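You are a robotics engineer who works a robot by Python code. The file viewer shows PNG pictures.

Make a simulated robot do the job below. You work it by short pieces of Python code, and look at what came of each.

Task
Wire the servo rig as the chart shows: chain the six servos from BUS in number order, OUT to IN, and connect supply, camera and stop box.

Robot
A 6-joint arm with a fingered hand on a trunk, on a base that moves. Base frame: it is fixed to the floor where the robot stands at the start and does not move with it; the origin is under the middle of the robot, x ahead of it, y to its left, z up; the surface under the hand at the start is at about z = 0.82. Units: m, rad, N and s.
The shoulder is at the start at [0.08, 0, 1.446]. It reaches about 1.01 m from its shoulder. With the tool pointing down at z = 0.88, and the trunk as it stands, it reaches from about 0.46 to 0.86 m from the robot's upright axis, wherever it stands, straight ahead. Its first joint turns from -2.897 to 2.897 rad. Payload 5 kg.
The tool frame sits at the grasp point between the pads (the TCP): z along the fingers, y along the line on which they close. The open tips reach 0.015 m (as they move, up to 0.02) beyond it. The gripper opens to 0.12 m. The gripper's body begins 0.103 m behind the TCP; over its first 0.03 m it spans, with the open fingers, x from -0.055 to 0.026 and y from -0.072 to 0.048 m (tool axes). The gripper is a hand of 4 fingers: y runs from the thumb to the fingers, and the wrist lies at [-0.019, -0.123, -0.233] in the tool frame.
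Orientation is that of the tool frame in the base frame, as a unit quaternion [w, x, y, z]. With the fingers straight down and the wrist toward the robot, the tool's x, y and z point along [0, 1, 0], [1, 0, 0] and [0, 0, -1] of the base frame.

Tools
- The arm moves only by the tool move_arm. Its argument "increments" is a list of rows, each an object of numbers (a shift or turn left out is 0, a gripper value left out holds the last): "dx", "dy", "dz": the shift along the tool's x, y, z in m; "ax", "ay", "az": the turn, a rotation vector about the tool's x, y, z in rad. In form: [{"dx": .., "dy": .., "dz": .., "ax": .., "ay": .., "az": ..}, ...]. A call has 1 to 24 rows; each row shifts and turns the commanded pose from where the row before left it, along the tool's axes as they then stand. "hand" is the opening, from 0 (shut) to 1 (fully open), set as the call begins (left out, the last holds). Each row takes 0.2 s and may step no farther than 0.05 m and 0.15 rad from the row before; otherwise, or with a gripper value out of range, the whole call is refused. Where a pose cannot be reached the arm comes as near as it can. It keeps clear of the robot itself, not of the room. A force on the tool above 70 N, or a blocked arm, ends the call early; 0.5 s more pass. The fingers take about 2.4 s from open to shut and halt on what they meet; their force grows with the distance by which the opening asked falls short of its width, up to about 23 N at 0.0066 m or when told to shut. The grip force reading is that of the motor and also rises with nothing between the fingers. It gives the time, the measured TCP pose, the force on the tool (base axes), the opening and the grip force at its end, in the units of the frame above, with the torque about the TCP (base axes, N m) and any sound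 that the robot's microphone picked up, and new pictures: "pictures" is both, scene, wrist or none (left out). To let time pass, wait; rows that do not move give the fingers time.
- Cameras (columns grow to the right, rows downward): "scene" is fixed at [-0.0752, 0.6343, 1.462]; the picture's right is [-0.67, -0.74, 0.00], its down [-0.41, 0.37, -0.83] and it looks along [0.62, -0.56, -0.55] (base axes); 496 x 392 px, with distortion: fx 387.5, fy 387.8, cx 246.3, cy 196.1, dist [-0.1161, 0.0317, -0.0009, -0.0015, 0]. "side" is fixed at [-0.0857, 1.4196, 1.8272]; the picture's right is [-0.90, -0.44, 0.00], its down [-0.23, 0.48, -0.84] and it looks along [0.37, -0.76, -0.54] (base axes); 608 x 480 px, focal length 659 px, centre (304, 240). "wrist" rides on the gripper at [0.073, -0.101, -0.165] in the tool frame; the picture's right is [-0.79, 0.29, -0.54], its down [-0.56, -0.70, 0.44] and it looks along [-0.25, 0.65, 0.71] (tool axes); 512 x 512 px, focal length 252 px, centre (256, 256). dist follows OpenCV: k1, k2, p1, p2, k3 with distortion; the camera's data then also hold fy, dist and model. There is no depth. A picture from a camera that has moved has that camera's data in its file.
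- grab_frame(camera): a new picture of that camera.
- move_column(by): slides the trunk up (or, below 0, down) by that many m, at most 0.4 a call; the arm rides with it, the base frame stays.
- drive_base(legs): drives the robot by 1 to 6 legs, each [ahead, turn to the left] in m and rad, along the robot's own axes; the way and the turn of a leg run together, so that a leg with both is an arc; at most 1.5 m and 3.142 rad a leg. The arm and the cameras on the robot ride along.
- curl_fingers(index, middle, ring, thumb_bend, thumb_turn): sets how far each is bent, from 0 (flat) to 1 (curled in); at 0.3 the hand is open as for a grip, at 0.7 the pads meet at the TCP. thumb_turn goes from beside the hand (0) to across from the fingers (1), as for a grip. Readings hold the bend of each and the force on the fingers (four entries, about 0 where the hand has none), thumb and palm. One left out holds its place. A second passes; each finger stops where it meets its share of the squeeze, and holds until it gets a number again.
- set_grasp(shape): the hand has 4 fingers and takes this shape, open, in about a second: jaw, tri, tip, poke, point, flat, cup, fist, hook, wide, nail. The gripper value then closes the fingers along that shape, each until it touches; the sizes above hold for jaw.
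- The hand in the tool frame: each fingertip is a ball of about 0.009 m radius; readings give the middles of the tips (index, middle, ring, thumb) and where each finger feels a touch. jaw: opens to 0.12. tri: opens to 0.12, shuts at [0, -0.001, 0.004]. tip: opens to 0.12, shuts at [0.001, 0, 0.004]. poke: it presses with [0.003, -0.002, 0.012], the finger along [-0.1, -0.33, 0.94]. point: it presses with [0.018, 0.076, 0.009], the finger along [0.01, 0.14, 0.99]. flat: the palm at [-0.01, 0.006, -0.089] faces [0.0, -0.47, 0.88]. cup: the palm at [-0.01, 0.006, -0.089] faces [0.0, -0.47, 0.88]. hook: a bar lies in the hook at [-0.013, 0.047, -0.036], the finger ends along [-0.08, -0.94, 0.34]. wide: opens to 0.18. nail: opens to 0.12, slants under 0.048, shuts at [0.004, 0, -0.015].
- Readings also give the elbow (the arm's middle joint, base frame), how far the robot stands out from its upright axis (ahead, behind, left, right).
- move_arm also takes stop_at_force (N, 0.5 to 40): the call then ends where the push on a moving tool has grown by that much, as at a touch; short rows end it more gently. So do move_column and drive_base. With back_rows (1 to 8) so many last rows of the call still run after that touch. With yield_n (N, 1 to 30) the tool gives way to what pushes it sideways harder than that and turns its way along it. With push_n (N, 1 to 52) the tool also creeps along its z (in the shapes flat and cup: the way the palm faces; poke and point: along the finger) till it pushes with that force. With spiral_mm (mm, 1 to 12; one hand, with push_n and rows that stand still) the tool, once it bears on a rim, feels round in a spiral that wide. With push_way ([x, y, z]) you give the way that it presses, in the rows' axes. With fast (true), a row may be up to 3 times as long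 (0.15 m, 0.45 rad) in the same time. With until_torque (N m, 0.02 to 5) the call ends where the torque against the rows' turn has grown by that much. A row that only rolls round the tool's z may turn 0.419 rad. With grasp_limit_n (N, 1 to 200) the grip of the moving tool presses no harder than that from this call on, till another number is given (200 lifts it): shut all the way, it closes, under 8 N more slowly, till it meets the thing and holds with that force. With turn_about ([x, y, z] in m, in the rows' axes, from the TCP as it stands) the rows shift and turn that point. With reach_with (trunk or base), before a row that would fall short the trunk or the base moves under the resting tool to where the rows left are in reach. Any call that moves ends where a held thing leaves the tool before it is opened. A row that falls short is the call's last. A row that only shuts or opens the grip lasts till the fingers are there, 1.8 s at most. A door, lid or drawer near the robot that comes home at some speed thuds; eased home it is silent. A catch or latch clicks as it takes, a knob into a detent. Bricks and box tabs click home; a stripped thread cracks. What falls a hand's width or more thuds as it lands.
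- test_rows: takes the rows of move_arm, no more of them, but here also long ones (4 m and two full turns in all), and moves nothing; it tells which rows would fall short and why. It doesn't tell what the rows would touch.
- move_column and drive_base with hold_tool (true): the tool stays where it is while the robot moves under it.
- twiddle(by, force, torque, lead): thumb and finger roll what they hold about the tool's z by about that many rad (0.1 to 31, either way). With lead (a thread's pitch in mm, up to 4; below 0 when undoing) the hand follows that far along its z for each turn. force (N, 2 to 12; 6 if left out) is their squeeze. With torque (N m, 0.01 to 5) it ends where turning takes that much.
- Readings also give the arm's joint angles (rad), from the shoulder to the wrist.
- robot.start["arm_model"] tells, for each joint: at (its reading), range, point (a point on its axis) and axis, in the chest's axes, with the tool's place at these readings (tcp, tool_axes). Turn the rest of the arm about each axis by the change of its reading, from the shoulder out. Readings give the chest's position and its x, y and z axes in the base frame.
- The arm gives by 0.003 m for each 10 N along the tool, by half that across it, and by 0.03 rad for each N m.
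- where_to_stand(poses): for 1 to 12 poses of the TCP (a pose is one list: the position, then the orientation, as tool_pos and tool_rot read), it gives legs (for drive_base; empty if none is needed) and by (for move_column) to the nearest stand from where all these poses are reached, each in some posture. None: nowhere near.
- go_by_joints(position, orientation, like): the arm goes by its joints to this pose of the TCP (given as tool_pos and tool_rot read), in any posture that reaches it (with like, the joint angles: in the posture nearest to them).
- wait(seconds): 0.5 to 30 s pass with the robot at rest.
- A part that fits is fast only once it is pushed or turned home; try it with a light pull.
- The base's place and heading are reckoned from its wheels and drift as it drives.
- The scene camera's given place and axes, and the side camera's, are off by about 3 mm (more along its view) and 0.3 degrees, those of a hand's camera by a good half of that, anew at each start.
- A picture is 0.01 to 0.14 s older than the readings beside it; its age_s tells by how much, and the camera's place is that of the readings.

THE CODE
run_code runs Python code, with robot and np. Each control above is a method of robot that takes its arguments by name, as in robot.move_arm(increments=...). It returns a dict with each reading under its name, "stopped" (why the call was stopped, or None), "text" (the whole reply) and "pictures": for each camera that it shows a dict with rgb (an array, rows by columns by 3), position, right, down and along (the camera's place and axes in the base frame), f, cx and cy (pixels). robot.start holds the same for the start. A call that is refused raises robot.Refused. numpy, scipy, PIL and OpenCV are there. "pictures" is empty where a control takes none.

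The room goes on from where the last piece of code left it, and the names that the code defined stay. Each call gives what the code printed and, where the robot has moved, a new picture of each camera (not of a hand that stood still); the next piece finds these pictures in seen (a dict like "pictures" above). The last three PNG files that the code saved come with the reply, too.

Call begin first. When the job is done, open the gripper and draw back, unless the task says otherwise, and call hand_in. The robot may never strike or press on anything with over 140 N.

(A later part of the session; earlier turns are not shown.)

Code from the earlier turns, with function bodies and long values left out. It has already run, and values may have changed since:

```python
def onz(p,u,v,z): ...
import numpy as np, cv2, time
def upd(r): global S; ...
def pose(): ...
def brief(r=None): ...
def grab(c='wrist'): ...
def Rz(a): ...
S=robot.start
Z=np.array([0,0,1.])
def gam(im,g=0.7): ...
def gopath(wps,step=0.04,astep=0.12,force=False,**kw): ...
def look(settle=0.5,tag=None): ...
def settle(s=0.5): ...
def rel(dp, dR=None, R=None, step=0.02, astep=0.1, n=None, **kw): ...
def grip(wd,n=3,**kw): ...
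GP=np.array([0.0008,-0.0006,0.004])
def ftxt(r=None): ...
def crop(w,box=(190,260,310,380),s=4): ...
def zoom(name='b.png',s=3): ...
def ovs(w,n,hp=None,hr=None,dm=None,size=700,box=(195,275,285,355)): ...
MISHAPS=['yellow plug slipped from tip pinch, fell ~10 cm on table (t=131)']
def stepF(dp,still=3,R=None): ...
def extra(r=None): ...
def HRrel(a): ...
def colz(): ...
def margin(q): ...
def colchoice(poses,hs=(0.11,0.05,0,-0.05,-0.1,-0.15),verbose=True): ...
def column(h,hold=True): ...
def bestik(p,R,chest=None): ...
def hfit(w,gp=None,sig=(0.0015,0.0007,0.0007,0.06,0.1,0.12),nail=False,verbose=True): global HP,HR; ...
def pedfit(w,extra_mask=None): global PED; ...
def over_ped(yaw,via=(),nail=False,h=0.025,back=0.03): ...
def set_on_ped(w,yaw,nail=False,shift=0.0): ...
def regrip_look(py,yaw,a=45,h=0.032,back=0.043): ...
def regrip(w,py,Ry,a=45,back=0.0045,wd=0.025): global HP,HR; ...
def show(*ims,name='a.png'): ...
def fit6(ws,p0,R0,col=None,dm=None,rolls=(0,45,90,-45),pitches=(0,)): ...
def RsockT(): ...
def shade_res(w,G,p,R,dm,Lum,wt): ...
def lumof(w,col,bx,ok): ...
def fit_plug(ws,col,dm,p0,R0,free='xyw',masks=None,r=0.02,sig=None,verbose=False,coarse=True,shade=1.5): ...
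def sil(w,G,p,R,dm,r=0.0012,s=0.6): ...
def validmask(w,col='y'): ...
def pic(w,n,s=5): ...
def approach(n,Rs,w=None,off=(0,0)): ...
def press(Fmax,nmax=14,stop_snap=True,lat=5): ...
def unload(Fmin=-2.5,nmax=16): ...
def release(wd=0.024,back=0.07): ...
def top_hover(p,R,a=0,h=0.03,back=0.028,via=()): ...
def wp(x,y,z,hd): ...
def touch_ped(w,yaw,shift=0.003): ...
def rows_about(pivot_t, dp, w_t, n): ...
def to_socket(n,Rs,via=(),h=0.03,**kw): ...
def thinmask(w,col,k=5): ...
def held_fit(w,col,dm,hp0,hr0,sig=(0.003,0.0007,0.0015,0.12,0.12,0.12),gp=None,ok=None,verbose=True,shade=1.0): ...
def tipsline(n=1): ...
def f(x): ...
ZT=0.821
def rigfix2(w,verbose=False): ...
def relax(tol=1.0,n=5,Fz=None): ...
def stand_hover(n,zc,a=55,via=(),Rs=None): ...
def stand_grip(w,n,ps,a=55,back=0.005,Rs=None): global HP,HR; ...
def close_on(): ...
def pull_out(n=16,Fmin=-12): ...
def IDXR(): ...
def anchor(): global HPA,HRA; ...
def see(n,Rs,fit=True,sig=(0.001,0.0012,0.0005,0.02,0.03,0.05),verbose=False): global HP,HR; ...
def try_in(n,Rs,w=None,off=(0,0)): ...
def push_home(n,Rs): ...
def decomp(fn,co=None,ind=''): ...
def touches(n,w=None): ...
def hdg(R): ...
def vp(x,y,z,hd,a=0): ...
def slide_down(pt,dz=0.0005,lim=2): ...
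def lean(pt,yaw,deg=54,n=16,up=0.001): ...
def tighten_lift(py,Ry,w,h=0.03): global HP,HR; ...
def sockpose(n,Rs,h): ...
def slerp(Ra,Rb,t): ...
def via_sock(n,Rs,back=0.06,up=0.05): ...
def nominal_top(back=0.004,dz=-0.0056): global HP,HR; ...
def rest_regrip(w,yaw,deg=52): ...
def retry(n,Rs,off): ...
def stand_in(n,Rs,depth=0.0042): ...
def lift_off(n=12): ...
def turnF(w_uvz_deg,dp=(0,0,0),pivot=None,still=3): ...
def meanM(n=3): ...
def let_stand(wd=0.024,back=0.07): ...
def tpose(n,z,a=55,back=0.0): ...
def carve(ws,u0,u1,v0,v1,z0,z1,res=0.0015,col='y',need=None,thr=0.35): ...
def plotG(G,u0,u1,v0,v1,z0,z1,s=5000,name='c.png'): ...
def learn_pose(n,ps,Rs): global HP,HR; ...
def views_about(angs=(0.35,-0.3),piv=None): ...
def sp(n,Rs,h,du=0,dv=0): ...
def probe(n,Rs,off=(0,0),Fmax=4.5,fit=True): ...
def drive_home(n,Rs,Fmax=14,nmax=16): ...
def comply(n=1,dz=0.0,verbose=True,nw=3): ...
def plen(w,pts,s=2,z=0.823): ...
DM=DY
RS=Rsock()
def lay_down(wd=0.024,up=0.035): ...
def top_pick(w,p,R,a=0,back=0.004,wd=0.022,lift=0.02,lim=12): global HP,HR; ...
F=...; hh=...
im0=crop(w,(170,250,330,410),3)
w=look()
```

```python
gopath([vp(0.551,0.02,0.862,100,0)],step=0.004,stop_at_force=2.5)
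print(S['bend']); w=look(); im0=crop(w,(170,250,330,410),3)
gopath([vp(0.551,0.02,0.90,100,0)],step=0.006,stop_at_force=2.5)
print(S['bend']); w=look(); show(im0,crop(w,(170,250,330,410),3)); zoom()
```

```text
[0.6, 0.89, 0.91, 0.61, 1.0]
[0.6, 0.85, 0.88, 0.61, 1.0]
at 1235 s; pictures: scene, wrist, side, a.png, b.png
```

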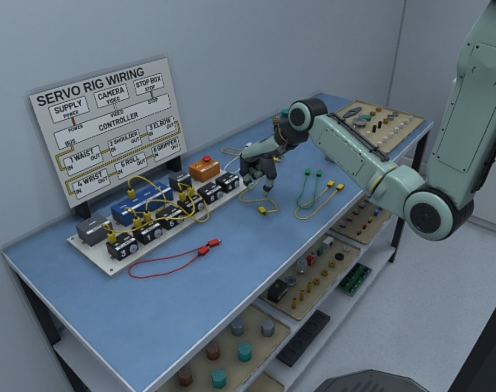

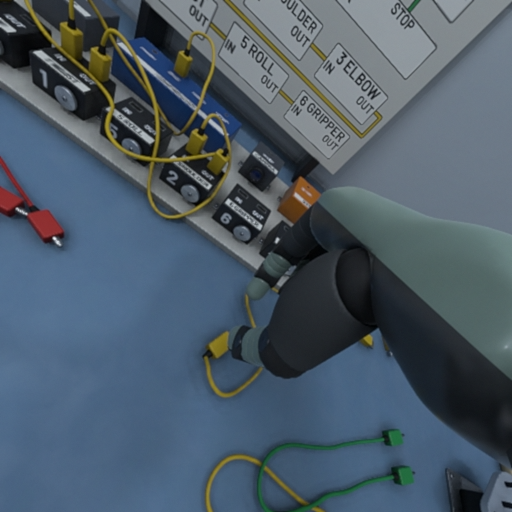

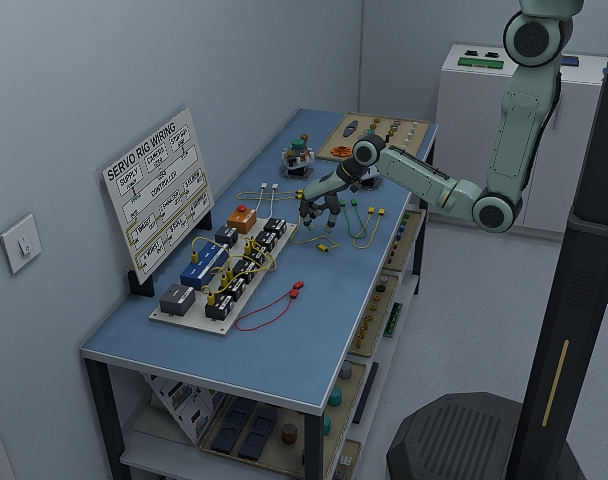

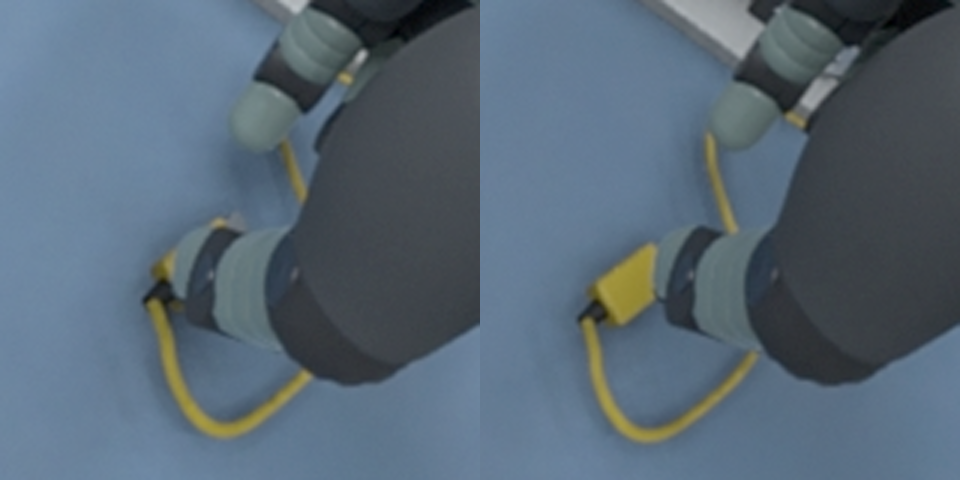

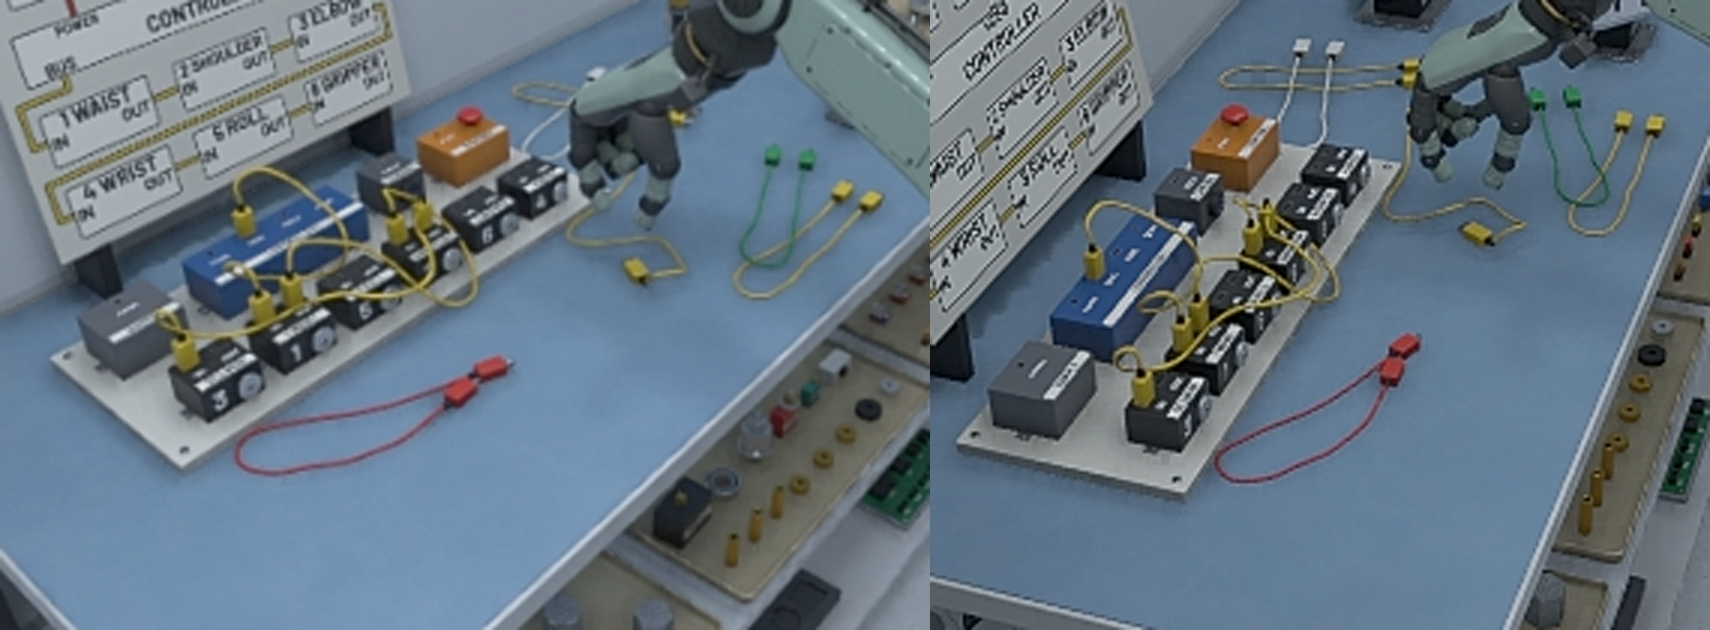

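```python
upd(robot.set_grasp(shape='tip')); grip(0.024,6); print(S['bend'],S['shape'])
s_=grab('side'); a=onz(s_,(1490-930)/3+140,241/3+170,0.827); b=onz(s_,(1460-930)/3+140,226/3+170,0.827); print(a,b)
hd=np.degrees(np.arctan2(*(b-a)[1::-1])); p0=(a*0.58+b*0.42); p0[2]=ZT+0.00575; print(hd)
column(0.06)
w,p1,R1,im=top_hover(p0,Rz(np.radians(hd)),via=[vp(0.54,0.02,0.90,45)])
show(im,cv2.resize(gam(w['rgb']),None,fx=1.2,fy=1.2)); brief()
```

```text
[0.61, 0.93, 0.95, 0.61, 1.0] tip
[0.5244 0.0237 0.827 ] [0.56   0.0128 0.827 ]
-17.113081728600328
plug [0.5465 0.0084 0.8267] [-18.9  -0.    0. ] moved 12.9 cost 27
t 1245.3 pos [0.5105, 0.0283, 0.8622] F [0.1, -0.2, 0.5] M [0.0, 0.03, 0.02] w 0.0231 gf 0.0 ff [0.0, 0.0, 0.0, 0.1, 0.1, 0.0] q [-0.325, 0.236, 0.0, 1.382, -0.56, -1.974, 2.066] stop None
at 1245 s; pictures: scene, wrist, side, a.png
```

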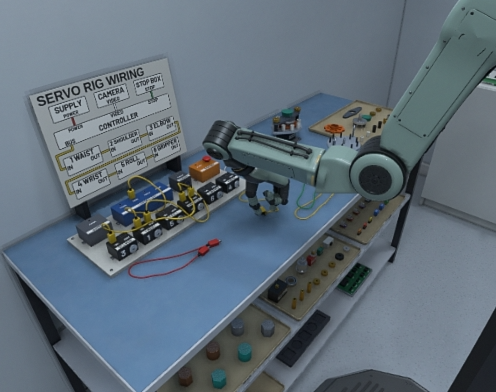

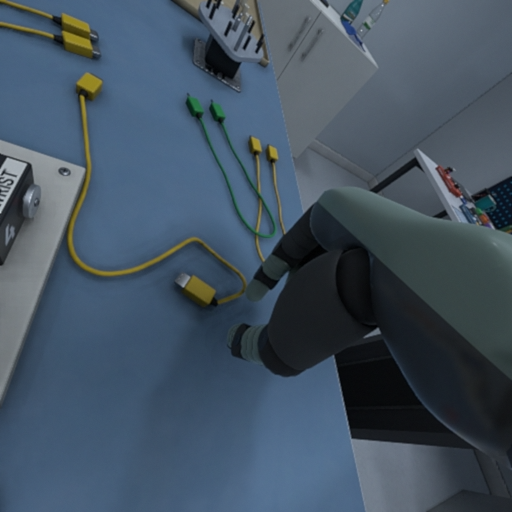

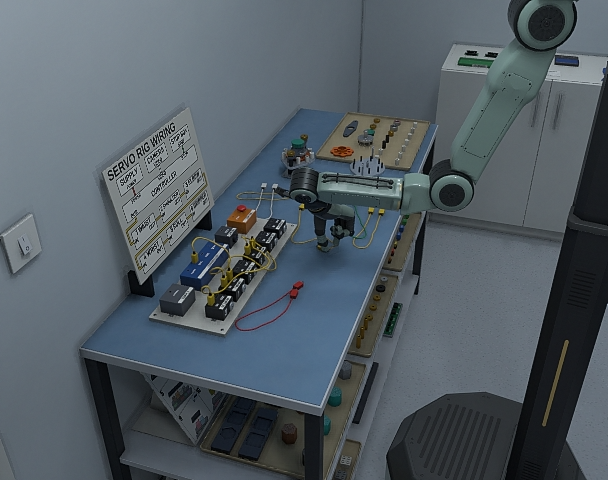

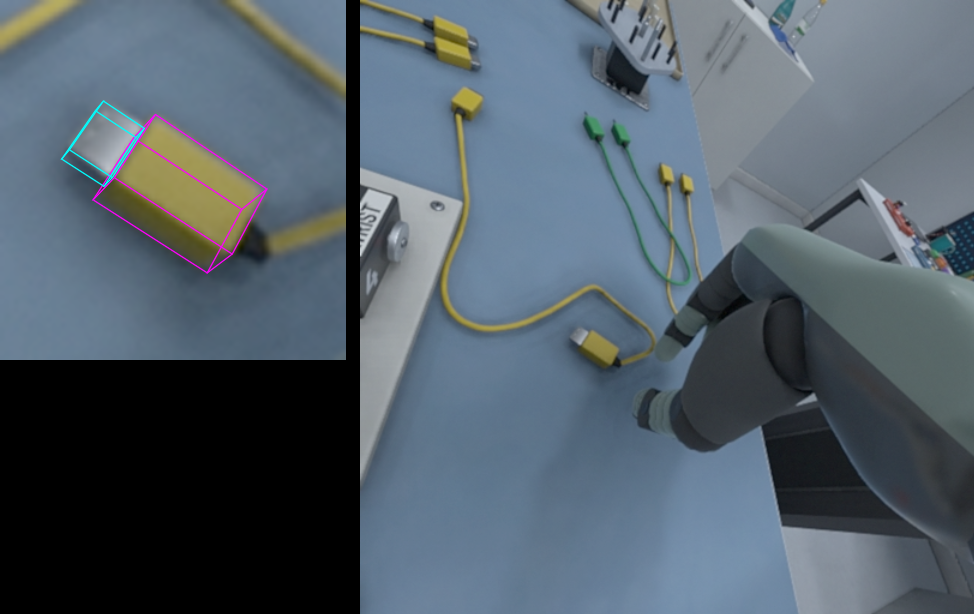

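```python
print(S['bend'])
w,im=top_pick(w,p1,R1)
assert S['gripper_width']>0.005
print(S['bend'])
yaw=np.radians(86)
gopath([wp(0.545,0.05,0.848,30),wp(0.535,0.11,0.85,75)],step=0.015,astep=0.08,stop_at_force=3)
column(0.02)
w,im1=over_ped(yaw,h=0.02)
w,im2=rest_regrip(w,yaw); show(np.vstack([im,im2[:,360:]])); zoom()
```

```text
[0.61, 0.93, 0.95, 0.61, 1.0]
refit moved 2.2 cost 50
plug centre from pinch [ 3.8 -0.3 -5.2] pinch height 11.0 ff [2.0, 0.0, 0.1, 0.1, 0.0, 0.0]
t 1257.6 pos [0.5427, 0.0077, 0.854] F [0.14, -0.28, -0.05] M [0.02, 0.03, -0.02] w 0.0125 gf 11.4 ff [11.6, 0.1, 0.0, 0.0, 11.6, 0.0] tips [0.0017, 0.0136, 0.0054] [0.0005, -0.0149, 0.0035] touch [[0.0018, 0.0076, 0.0055], None, None, [0.0002, -0.0077, 0.0036]] stop None []
held mm [-0.39  0.4  -0.06] deg [1.6 1.9 2.9] cost 61
[0.66, 1.0, 1.0, 0.66, 1.0]
held mm [ 0.03  0.38 -0.32] deg [-2.9 -0.8 -0.5] cost 79
ped [0.5272 0.1945 0.8268] -103.4 moved 1.9 mm cost 26
set down at [-0.7  0.5  0.2] [10.8, 0.1, 0.0, 0.0, 10.8, 0.0]
slide 1.8/5.3 2.6/4.8 0.7/4.5 1.2/2.3 1.1/3.0 1.0/1.0 pinch over centre 0.8 [1.6, 0.0, 0.0, 0.0, 1.5, 0.1]
t 1282.8 pos [0.5274, 0.1898, 0.8406] F [0.38, 0.13, 0.51] M [-0.02, 0.01, 0.01] w 0.0122 gf 1.8 ff [1.8, 0.0, 0.0, 0.0, 1.6, 0.0] tips [0.0029, 0.0136, 0.0053] [-0.0002, -0.0149, 0.0029] touch [[0.0018, 0.0081, 0.0054], None, None, [0.0009, -0.0082, 0.0021]] stop None []
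on rest [0.5281 0.1972 0.8388] [88.7 -7.1 -0. ] cost 19
centre from pinch [ 4.  -0.8 -0.8]
held mm [ 0.11 -1.53  0.29] deg [-2.6 -0.4  2.2] cost 97
a_rel 45.3 gf 14.0
t 1285.9 pos [0.5267, 0.1909, 0.8712] F [-0.04, 0.1, -0.29] M [-0.01, -0.04, 0.03] w 0.0112 gf 14.0 ff [12.6, 0.0, 0.1, 0.0, 12.6, 0.0] tips [0.0033, 0.0125, 0.005] [-0.0005, -0.0137, 0.0027] touch [[0.0035, 0.0081, 0.0056], None, None, [0.0008, -0.0073, 0.0025]] stop None []
at 1286 s; pictures: scene, wrist, side, a.png, b.png
```

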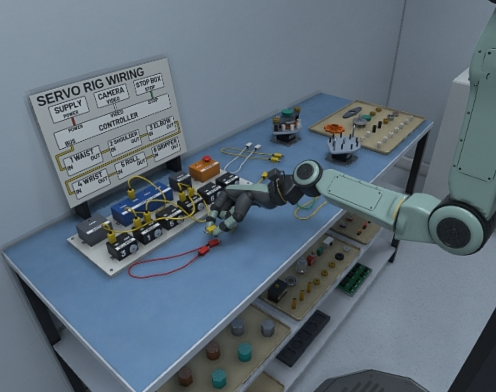

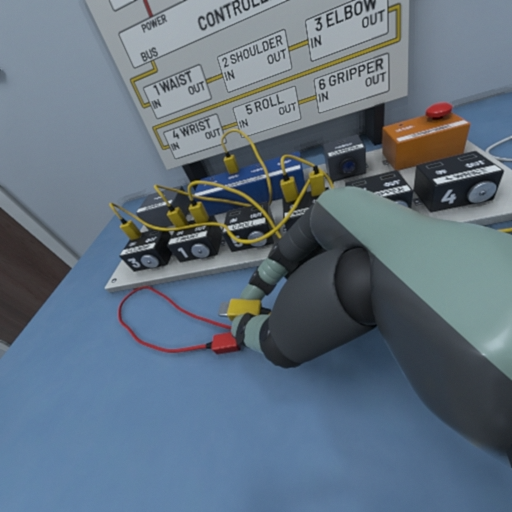

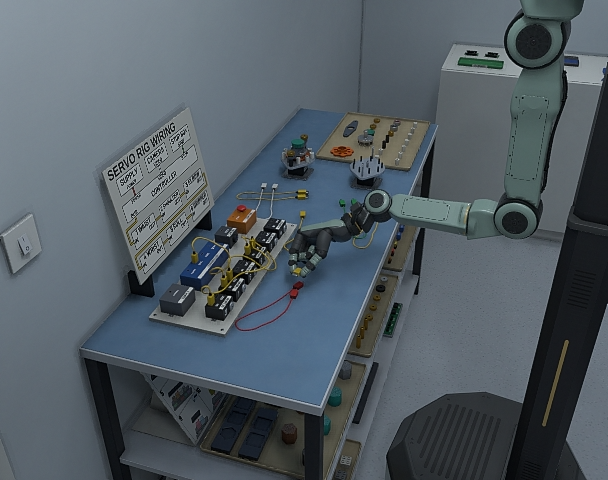

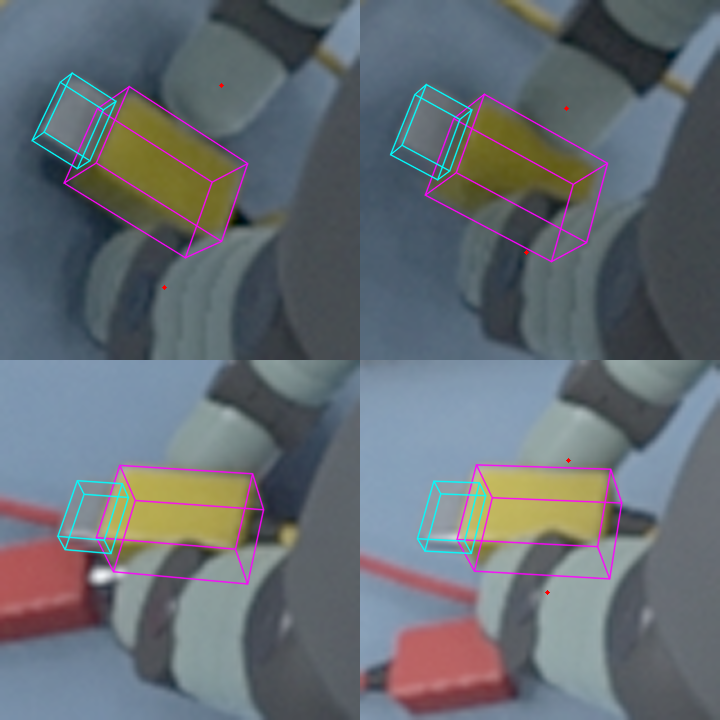

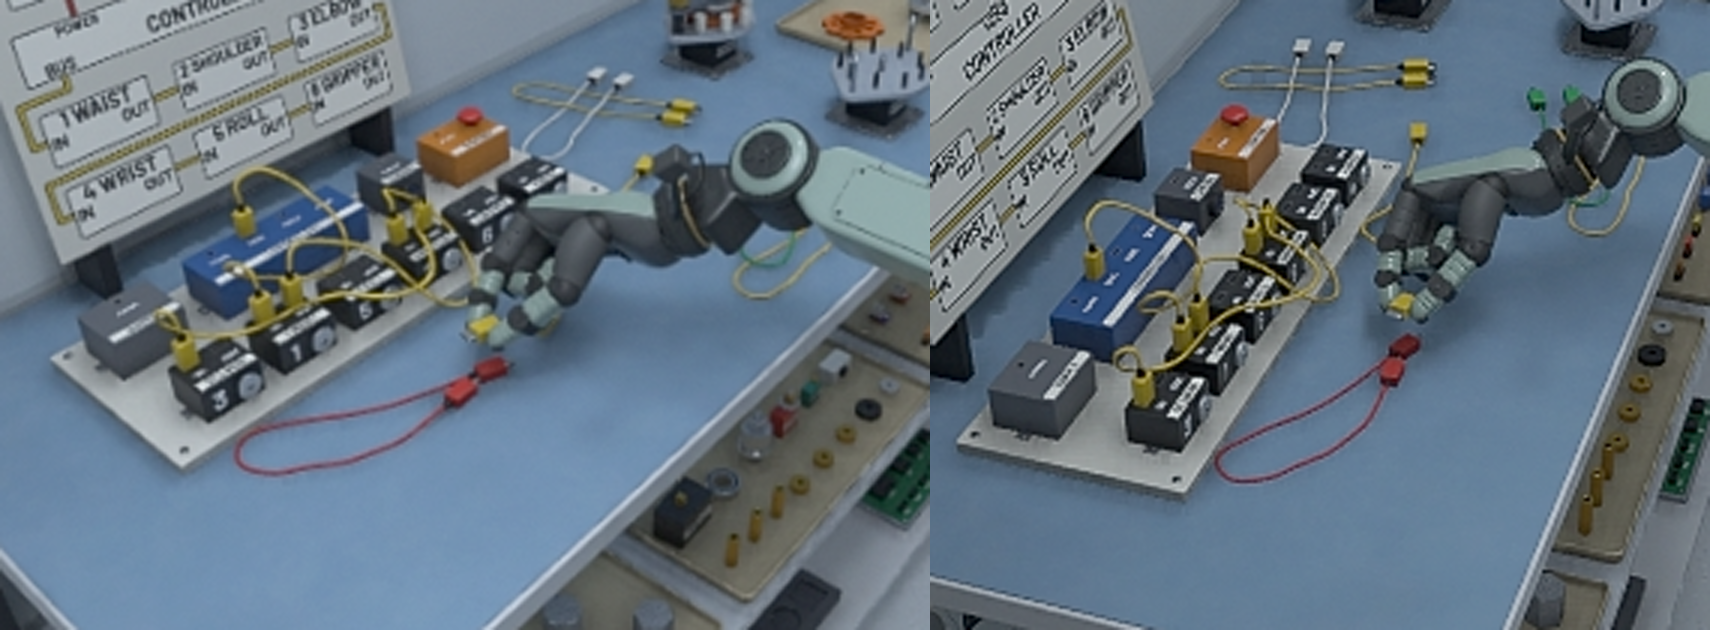

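```python
p,R=pose(); e1=sp('4IN',RS,0.075,-0.13,0.05)
gopath([((p+e1[0])/2+Z*0.01,slerp(R,e1[1],0.5)),e1,sp('4IN',RS,0.06,-0.10,-0.08),sp('4IN',RS,0.03,-0.04,-0.03)],step=0.02,astep=0.08,stop_at_force=3)
w=look(); im0=cv2.resize(gam(w['rgb']),None,fx=1.2,fy=1.2)
w=to_socket('4IN',RS,[]); 
show(im0,cv2.resize(gam(w['rgb']),None,fx=1.2,fy=1.2),ovs(w,'4IN',dm=DM,size=450))
```

```text
rigfix [('6IN', 0.81), ('6OUT', 0.84), ('4OUT', 0.76)] [-0.55  0.09 -1.66] 0.2
held mm [-0.08 -0.22 -0.34] deg [-0.2 -0.8  0.4] cost 89
tip-socket uvz mm [-0.07 -0.37 12.34] tilt about u,v,z deg [-0.5  1.   0.3]
at 1307 s; pictures: scene, wrist, side, a.png
```

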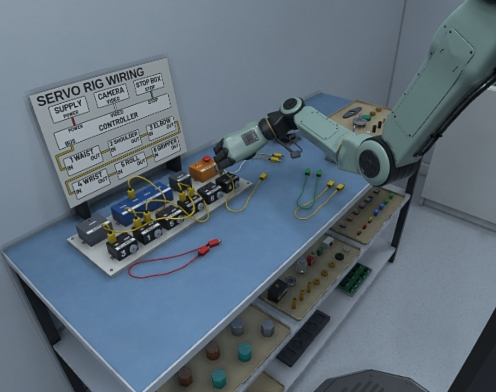

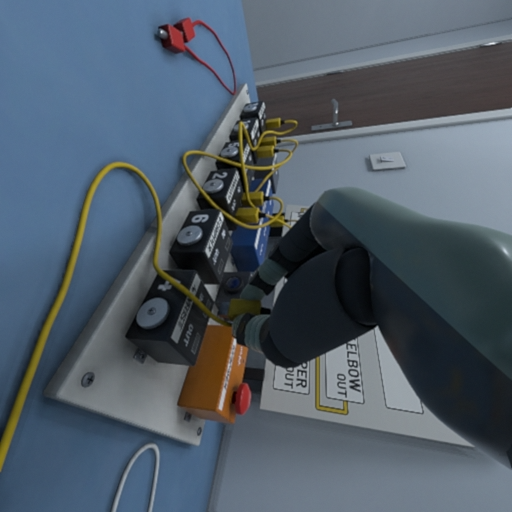

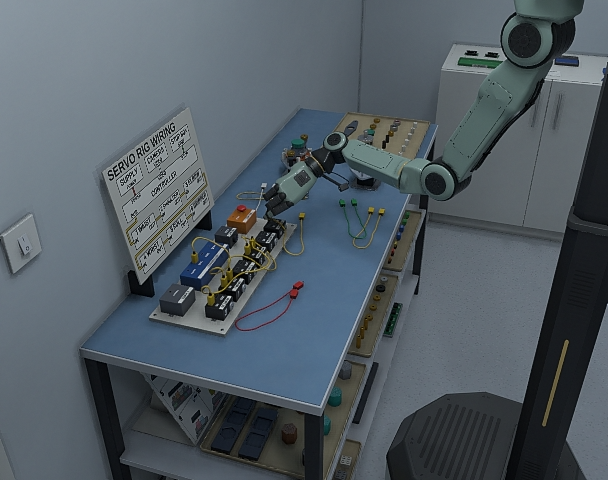

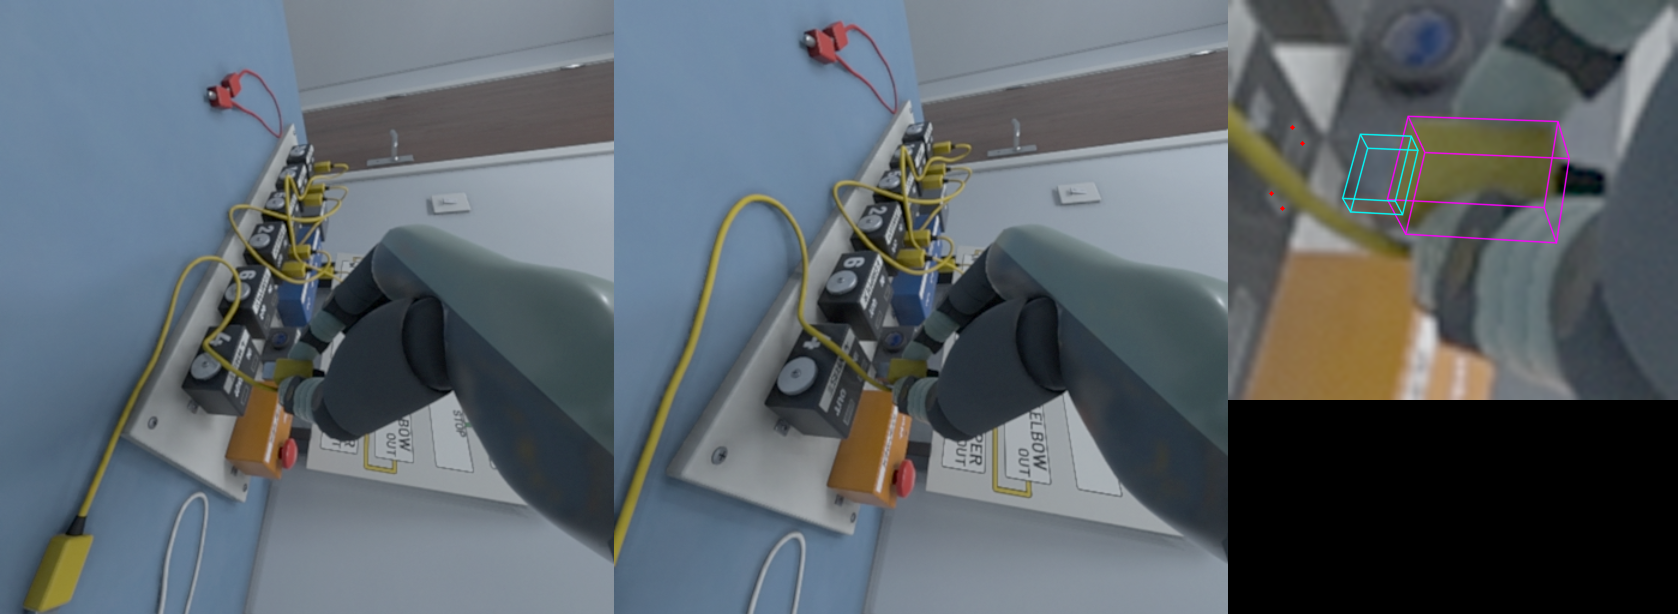

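```python
gopath([sp('4IN',RS,0.03,0.0,0.0),sp('4IN',RS,0.03,-0.012,-0.06),sp('4IN',RS,0.006,-0.005,-0.05)],step=0.008,stop_at_force=2.5)
w=look(); im0=crop(w,(130,220,310,400),3)
gopath([sp('4IN',RS,0.004,-0.002,-0.02)],step=0.004,stop_at_force=2.5)
w,t,e=see('4IN',RS,fit=False)
show(im0,crop(w,(130,220,310,400),3),ovs(w,'4IN',dm=DM,size=450))
```

```text
tip-socket uvz mm [ -4.05 -21.39   3.76] tilt about u,v,z deg [-0.  -0.3 -0.3]
at 1314 s; pictures: scene, wrist, side, a.png
```

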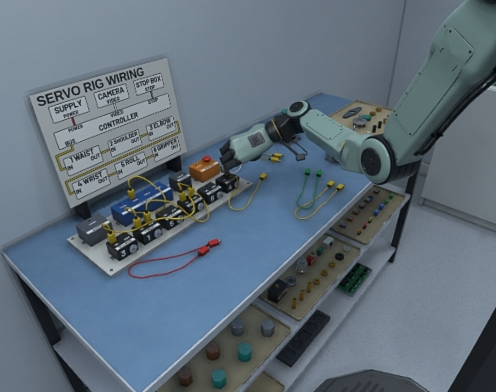

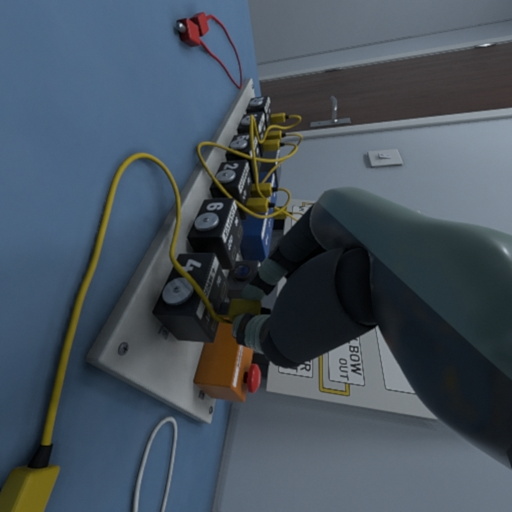

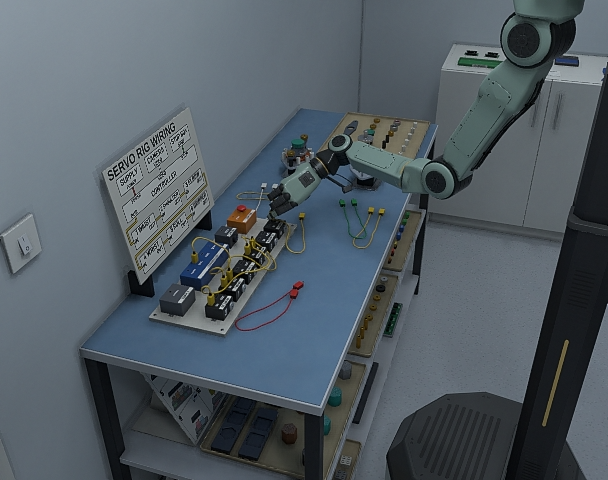

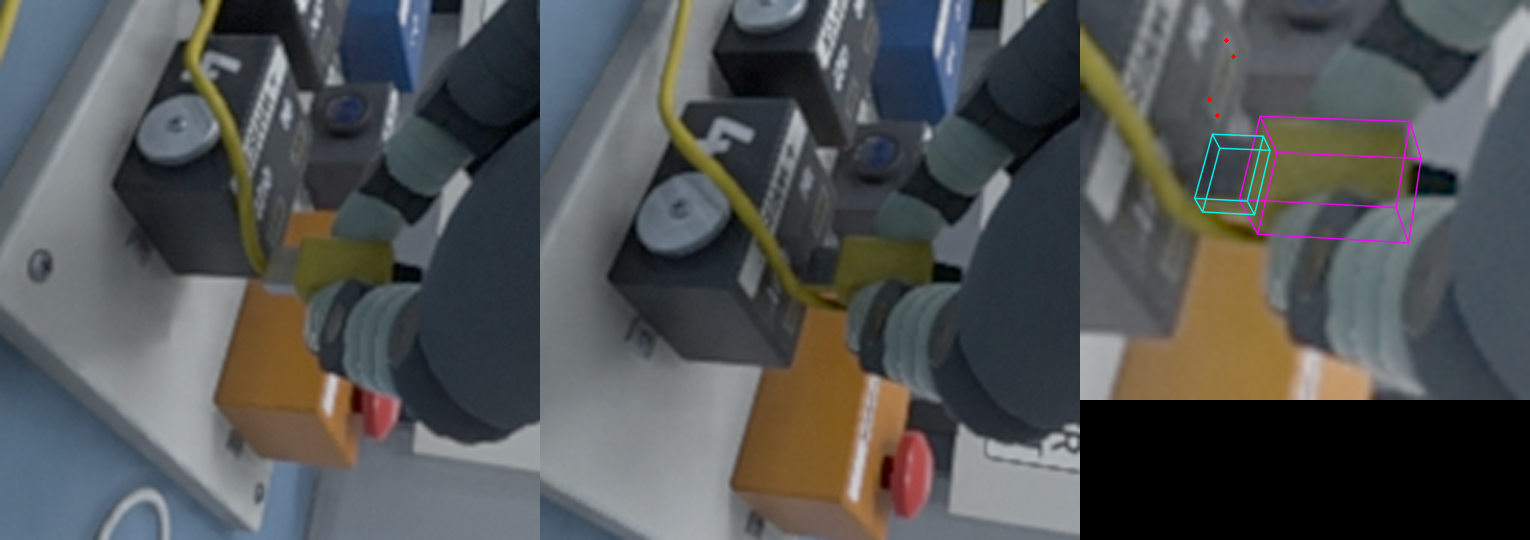

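```python
gopath([sp('4IN',RS,0.004,0.004,0.008)],step=0.004,stop_at_force=2.5)
w=look(); im0=crop(w,(170,250,300,380),4)
w,t,e=see('4IN',RS,fit=False); rel(np.array([-t[0],-t[1],0.003-t[2]]),step=0.003,stop_at_force=2.5)
w,t,e=see('4IN',RS,fit=False,verbose=True); print(stepF([0,0,0]))
show(im0,crop(w,(170,250,300,380),4),ovs(w,'4IN',dm=DM,size=450))
```

```text
tip-socket uvz mm [5.2  6.95 2.48] tilt about u,v,z deg [0.  0.3 0.2]
rigfix [('6IN', 0.84), ('6OUT', 0.83), ('4OUT', 0.81)] [ 0.43 -0.74 -0.1 ] 0.13
tip-socket uvz mm [-0.63  0.7   3.33] tilt about u,v,z deg [0.  0.5 0.2]
[-0.2377 -0.1199  0.07  ]
at 1320 s; pictures: scene, wrist, side, a.png
```

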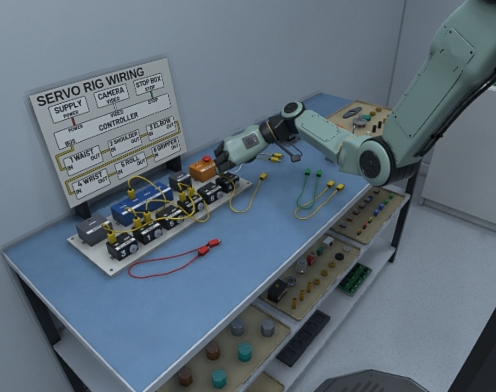

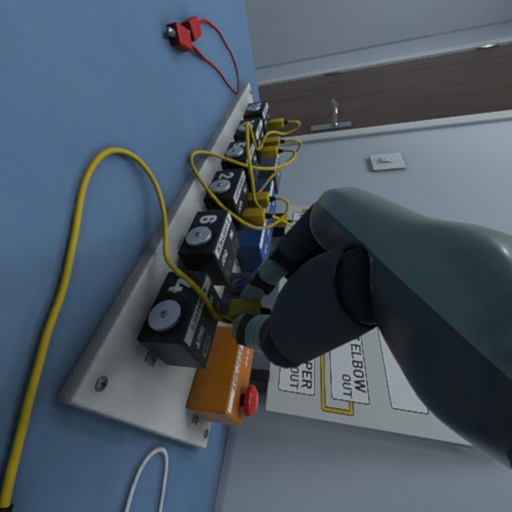

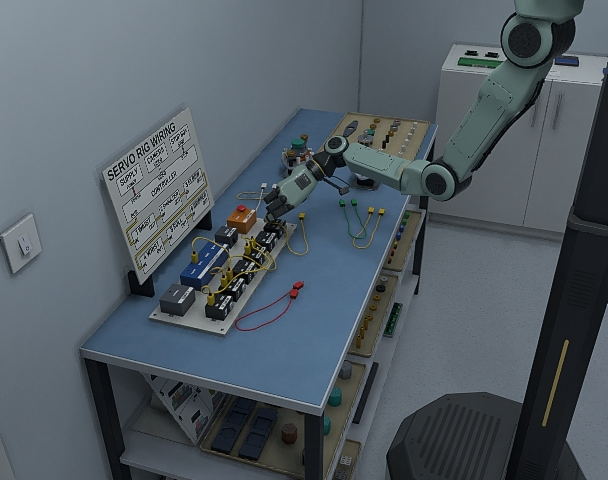

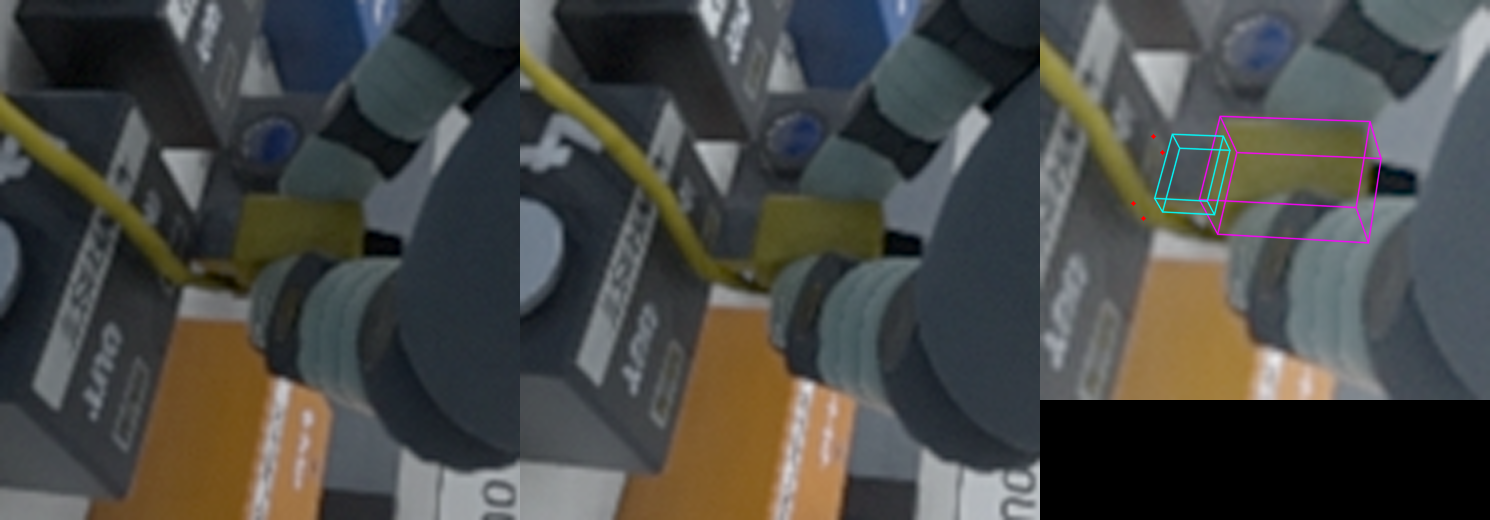

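```python
gopath([sp('4IN',RS,0.03,0.0,0.0),sp('4IN',RS,0.035,0.05,0.02),sp('4IN',RS,0.04,0.10,0.04)],step=0.008,stop_at_force=2.5)
w=look(); show(cv2.resize(gam(w['rgb']),None,fx=1.6,fy=1.6)); zoom()
```

```text
at 1326 s; pictures: scene, wrist, side, a.png, b.png
```

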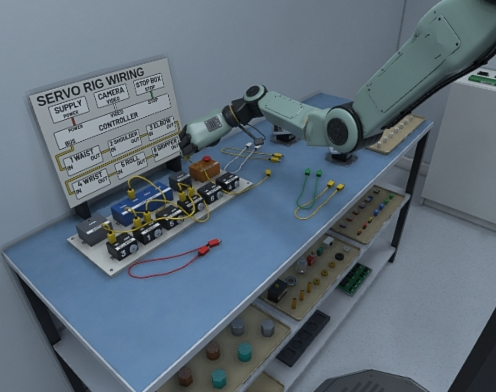

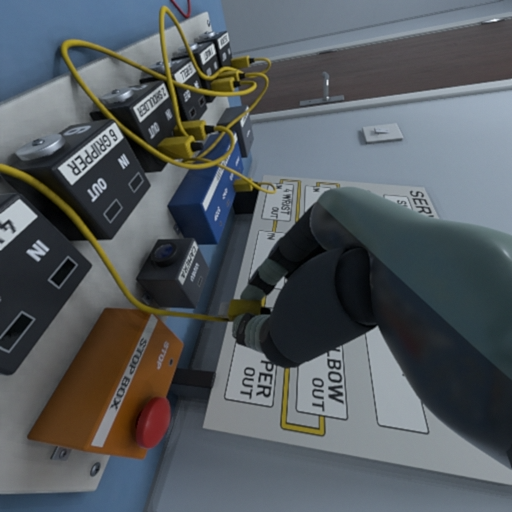

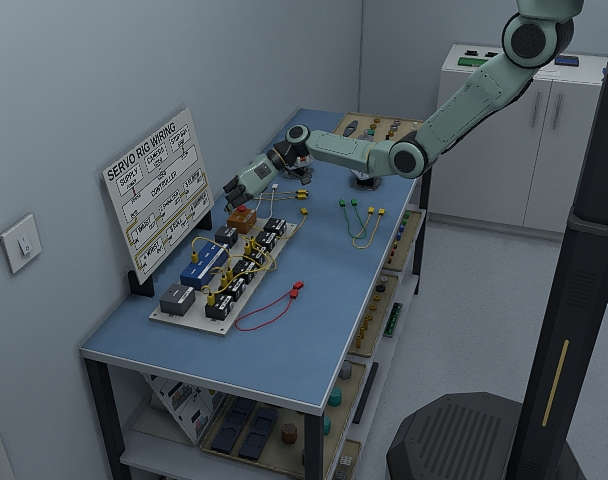

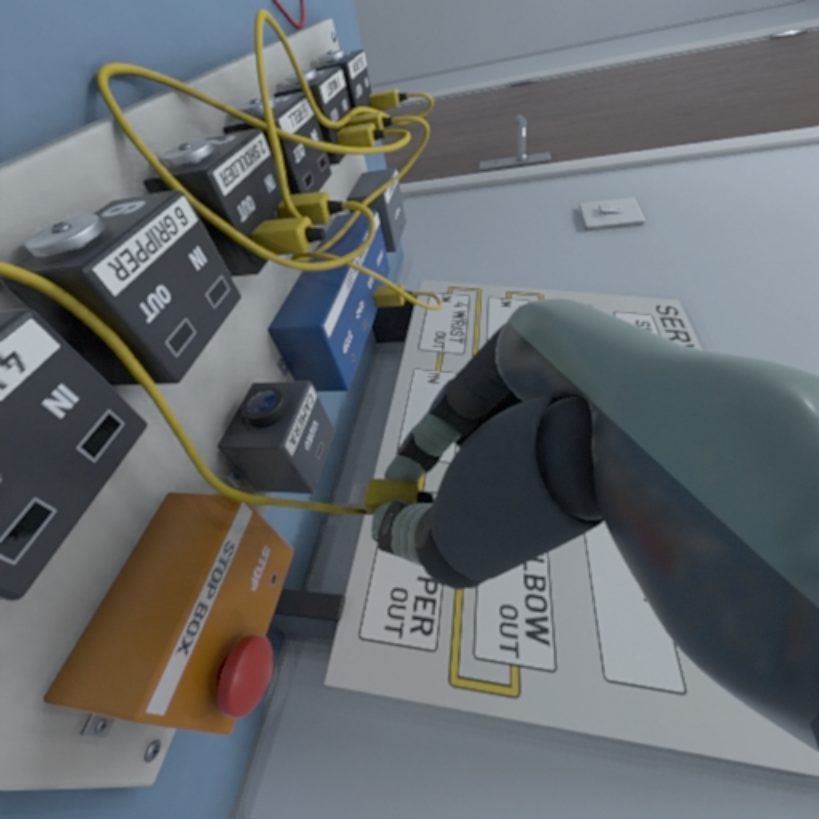

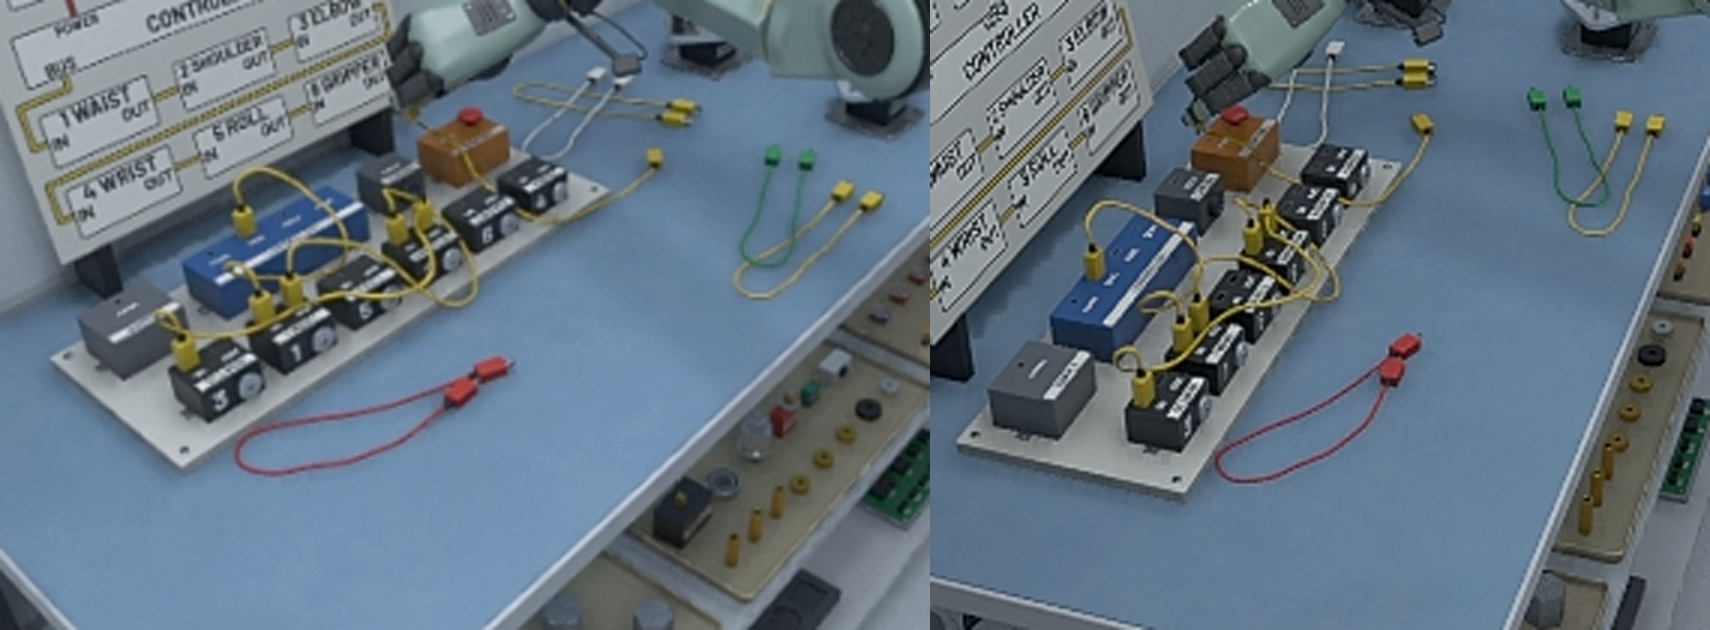

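```python
gopath([sp('4IN',RS,0.06,0.075,0.0),sp('4IN',RS,0.05,0.03,-0.005)],step=0.008,stop_at_force=2.5)
w=look(); im0=crop(w,(110,220,310,400),3)
gopath([sp('4IN',RS,0.006,0.012,0.0)],step=0.006,stop_at_force=2.5)
w=look(); im1=crop(w,(110,220,310,400),3)
w,t,e=see('4IN',RS,fit=False); rel(np.array([-t[0],-t[1],0.004-t[2]]),step=0.003,stop_at_force=2.5)
w,t,e=see('4IN',RS,fit=False,verbose=True); print(stepF([0,0,0]))
show(im0,im1,ovs(w,'4IN',dm=DM,size=450))
```

```text
tip-socket uvz mm [12.28  1.    5.68] tilt about u,v,z deg [-0.1  0.   0.4]
rigfix [('6IN', 0.81), ('6OUT', 0.84), ('4IN', 0.83), ('4OUT', 0.82)] [-0.5  -0.63  0.01] 0.18
tip-socket uvz mm [ 1.01 -0.32  4.16] tilt about u,v,z deg [-0.   0.   0.4]
[-0.1192  0.167  -0.09  ]
at 1337 s; pictures: scene, wrist, side, a.png
```

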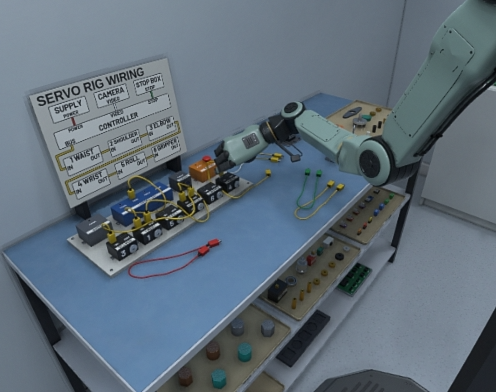

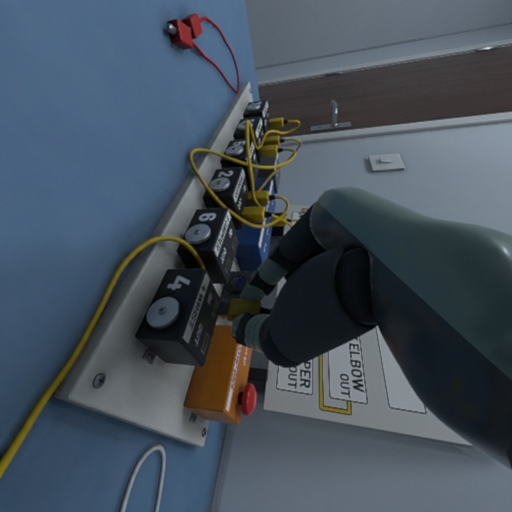

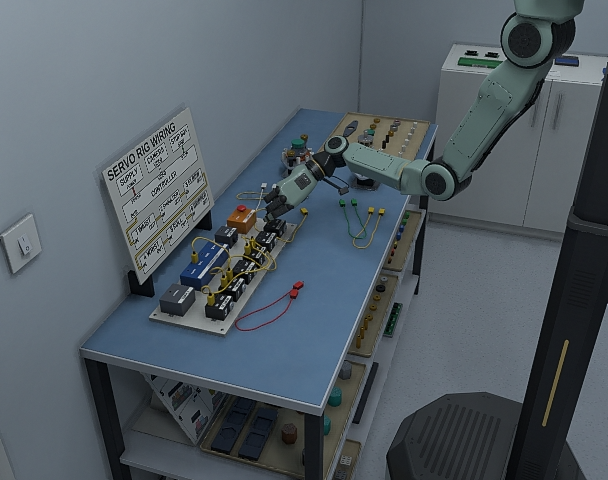

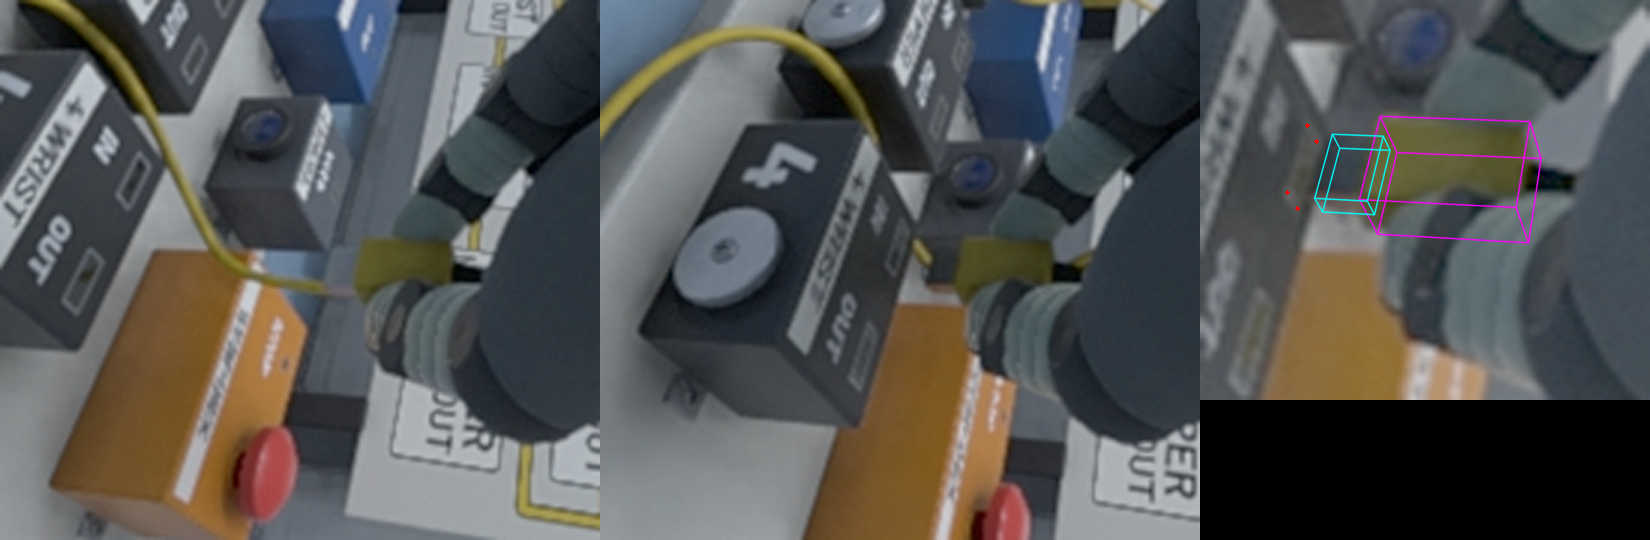

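```python
w,t,e=see('4IN',RS,verbose=True)
w,t,F,im=probe('4IN',RS,(0,0)); ftxt(); print(*[x_.round(3) for x_ in meanM()]); show(im)
```

```text
rigfix [('6IN', 0.81), ('6OUT', 0.84), ('4IN', 0.84), ('4OUT', 0.82)] [-0.39 -0.57 -0.  ] 0.27
held mm [ 0.19 -0.   -0.22] deg [ 0.2 -0.6  0.3] cost 84
tip-socket uvz mm [ 1.12 -0.45  3.87] tilt about u,v,z deg [ 0.1 -0.2 -0.1]
tip-socket uvz mm [ 1.04 -0.47  3.89] tilt about u,v,z deg [ 0.1 -0.2 -0.1]
tip-socket uvz mm [ 0.64 -0.42  2.29] tilt about u,v,z deg [ 0.  -0.3 -0.1]
tip-socket uvz mm [-0.6  -0.23  1.99] tilt about u,v,z deg [ 0.1 -0.1 -0. ]
tip-socket uvz mm [ 0.55 -0.38  1.71] tilt about u,v,z deg [ 0.2 -0.3 -0. ]
0.7:-0.2(0.0,0.2) -0.3:0.0(-0.0,-0.2) -1.3:0.1(0.3,-0.2) -2.3:1.2(0.3,0.5) -3.3:1.9(0.4,0.6) -4.3:4.1(0.6,1.1) -5.3:5.9(0.5,1.2)
tip-socket uvz mm [ 0.68 -0.26 -0.89] tilt about u,v,z deg [-3.1 -1.9 -0.2]
t 1349.0 pos [0.7051, 0.02, 0.8922] F [0.65, 1.24, 5.84] M [-0.03, -0.01, -0.02] w 0.0107 gf 13.9 ff [13.6, 0.1, 0.0, 0.0, 12.9, 0.0] tips [0.0033, 0.0125, 0.005] [-0.0012, -0.0131, 0.0027] touch [[0.0016, 0.0091, 0.0042], None, None, [0.0003, -0.007, 0.0031]] stop None []
[0.418 1.051 6.143] [-0.023  0.021 -0.008]
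at 1351 s; pictures: scene, wrist, side, a.png
```

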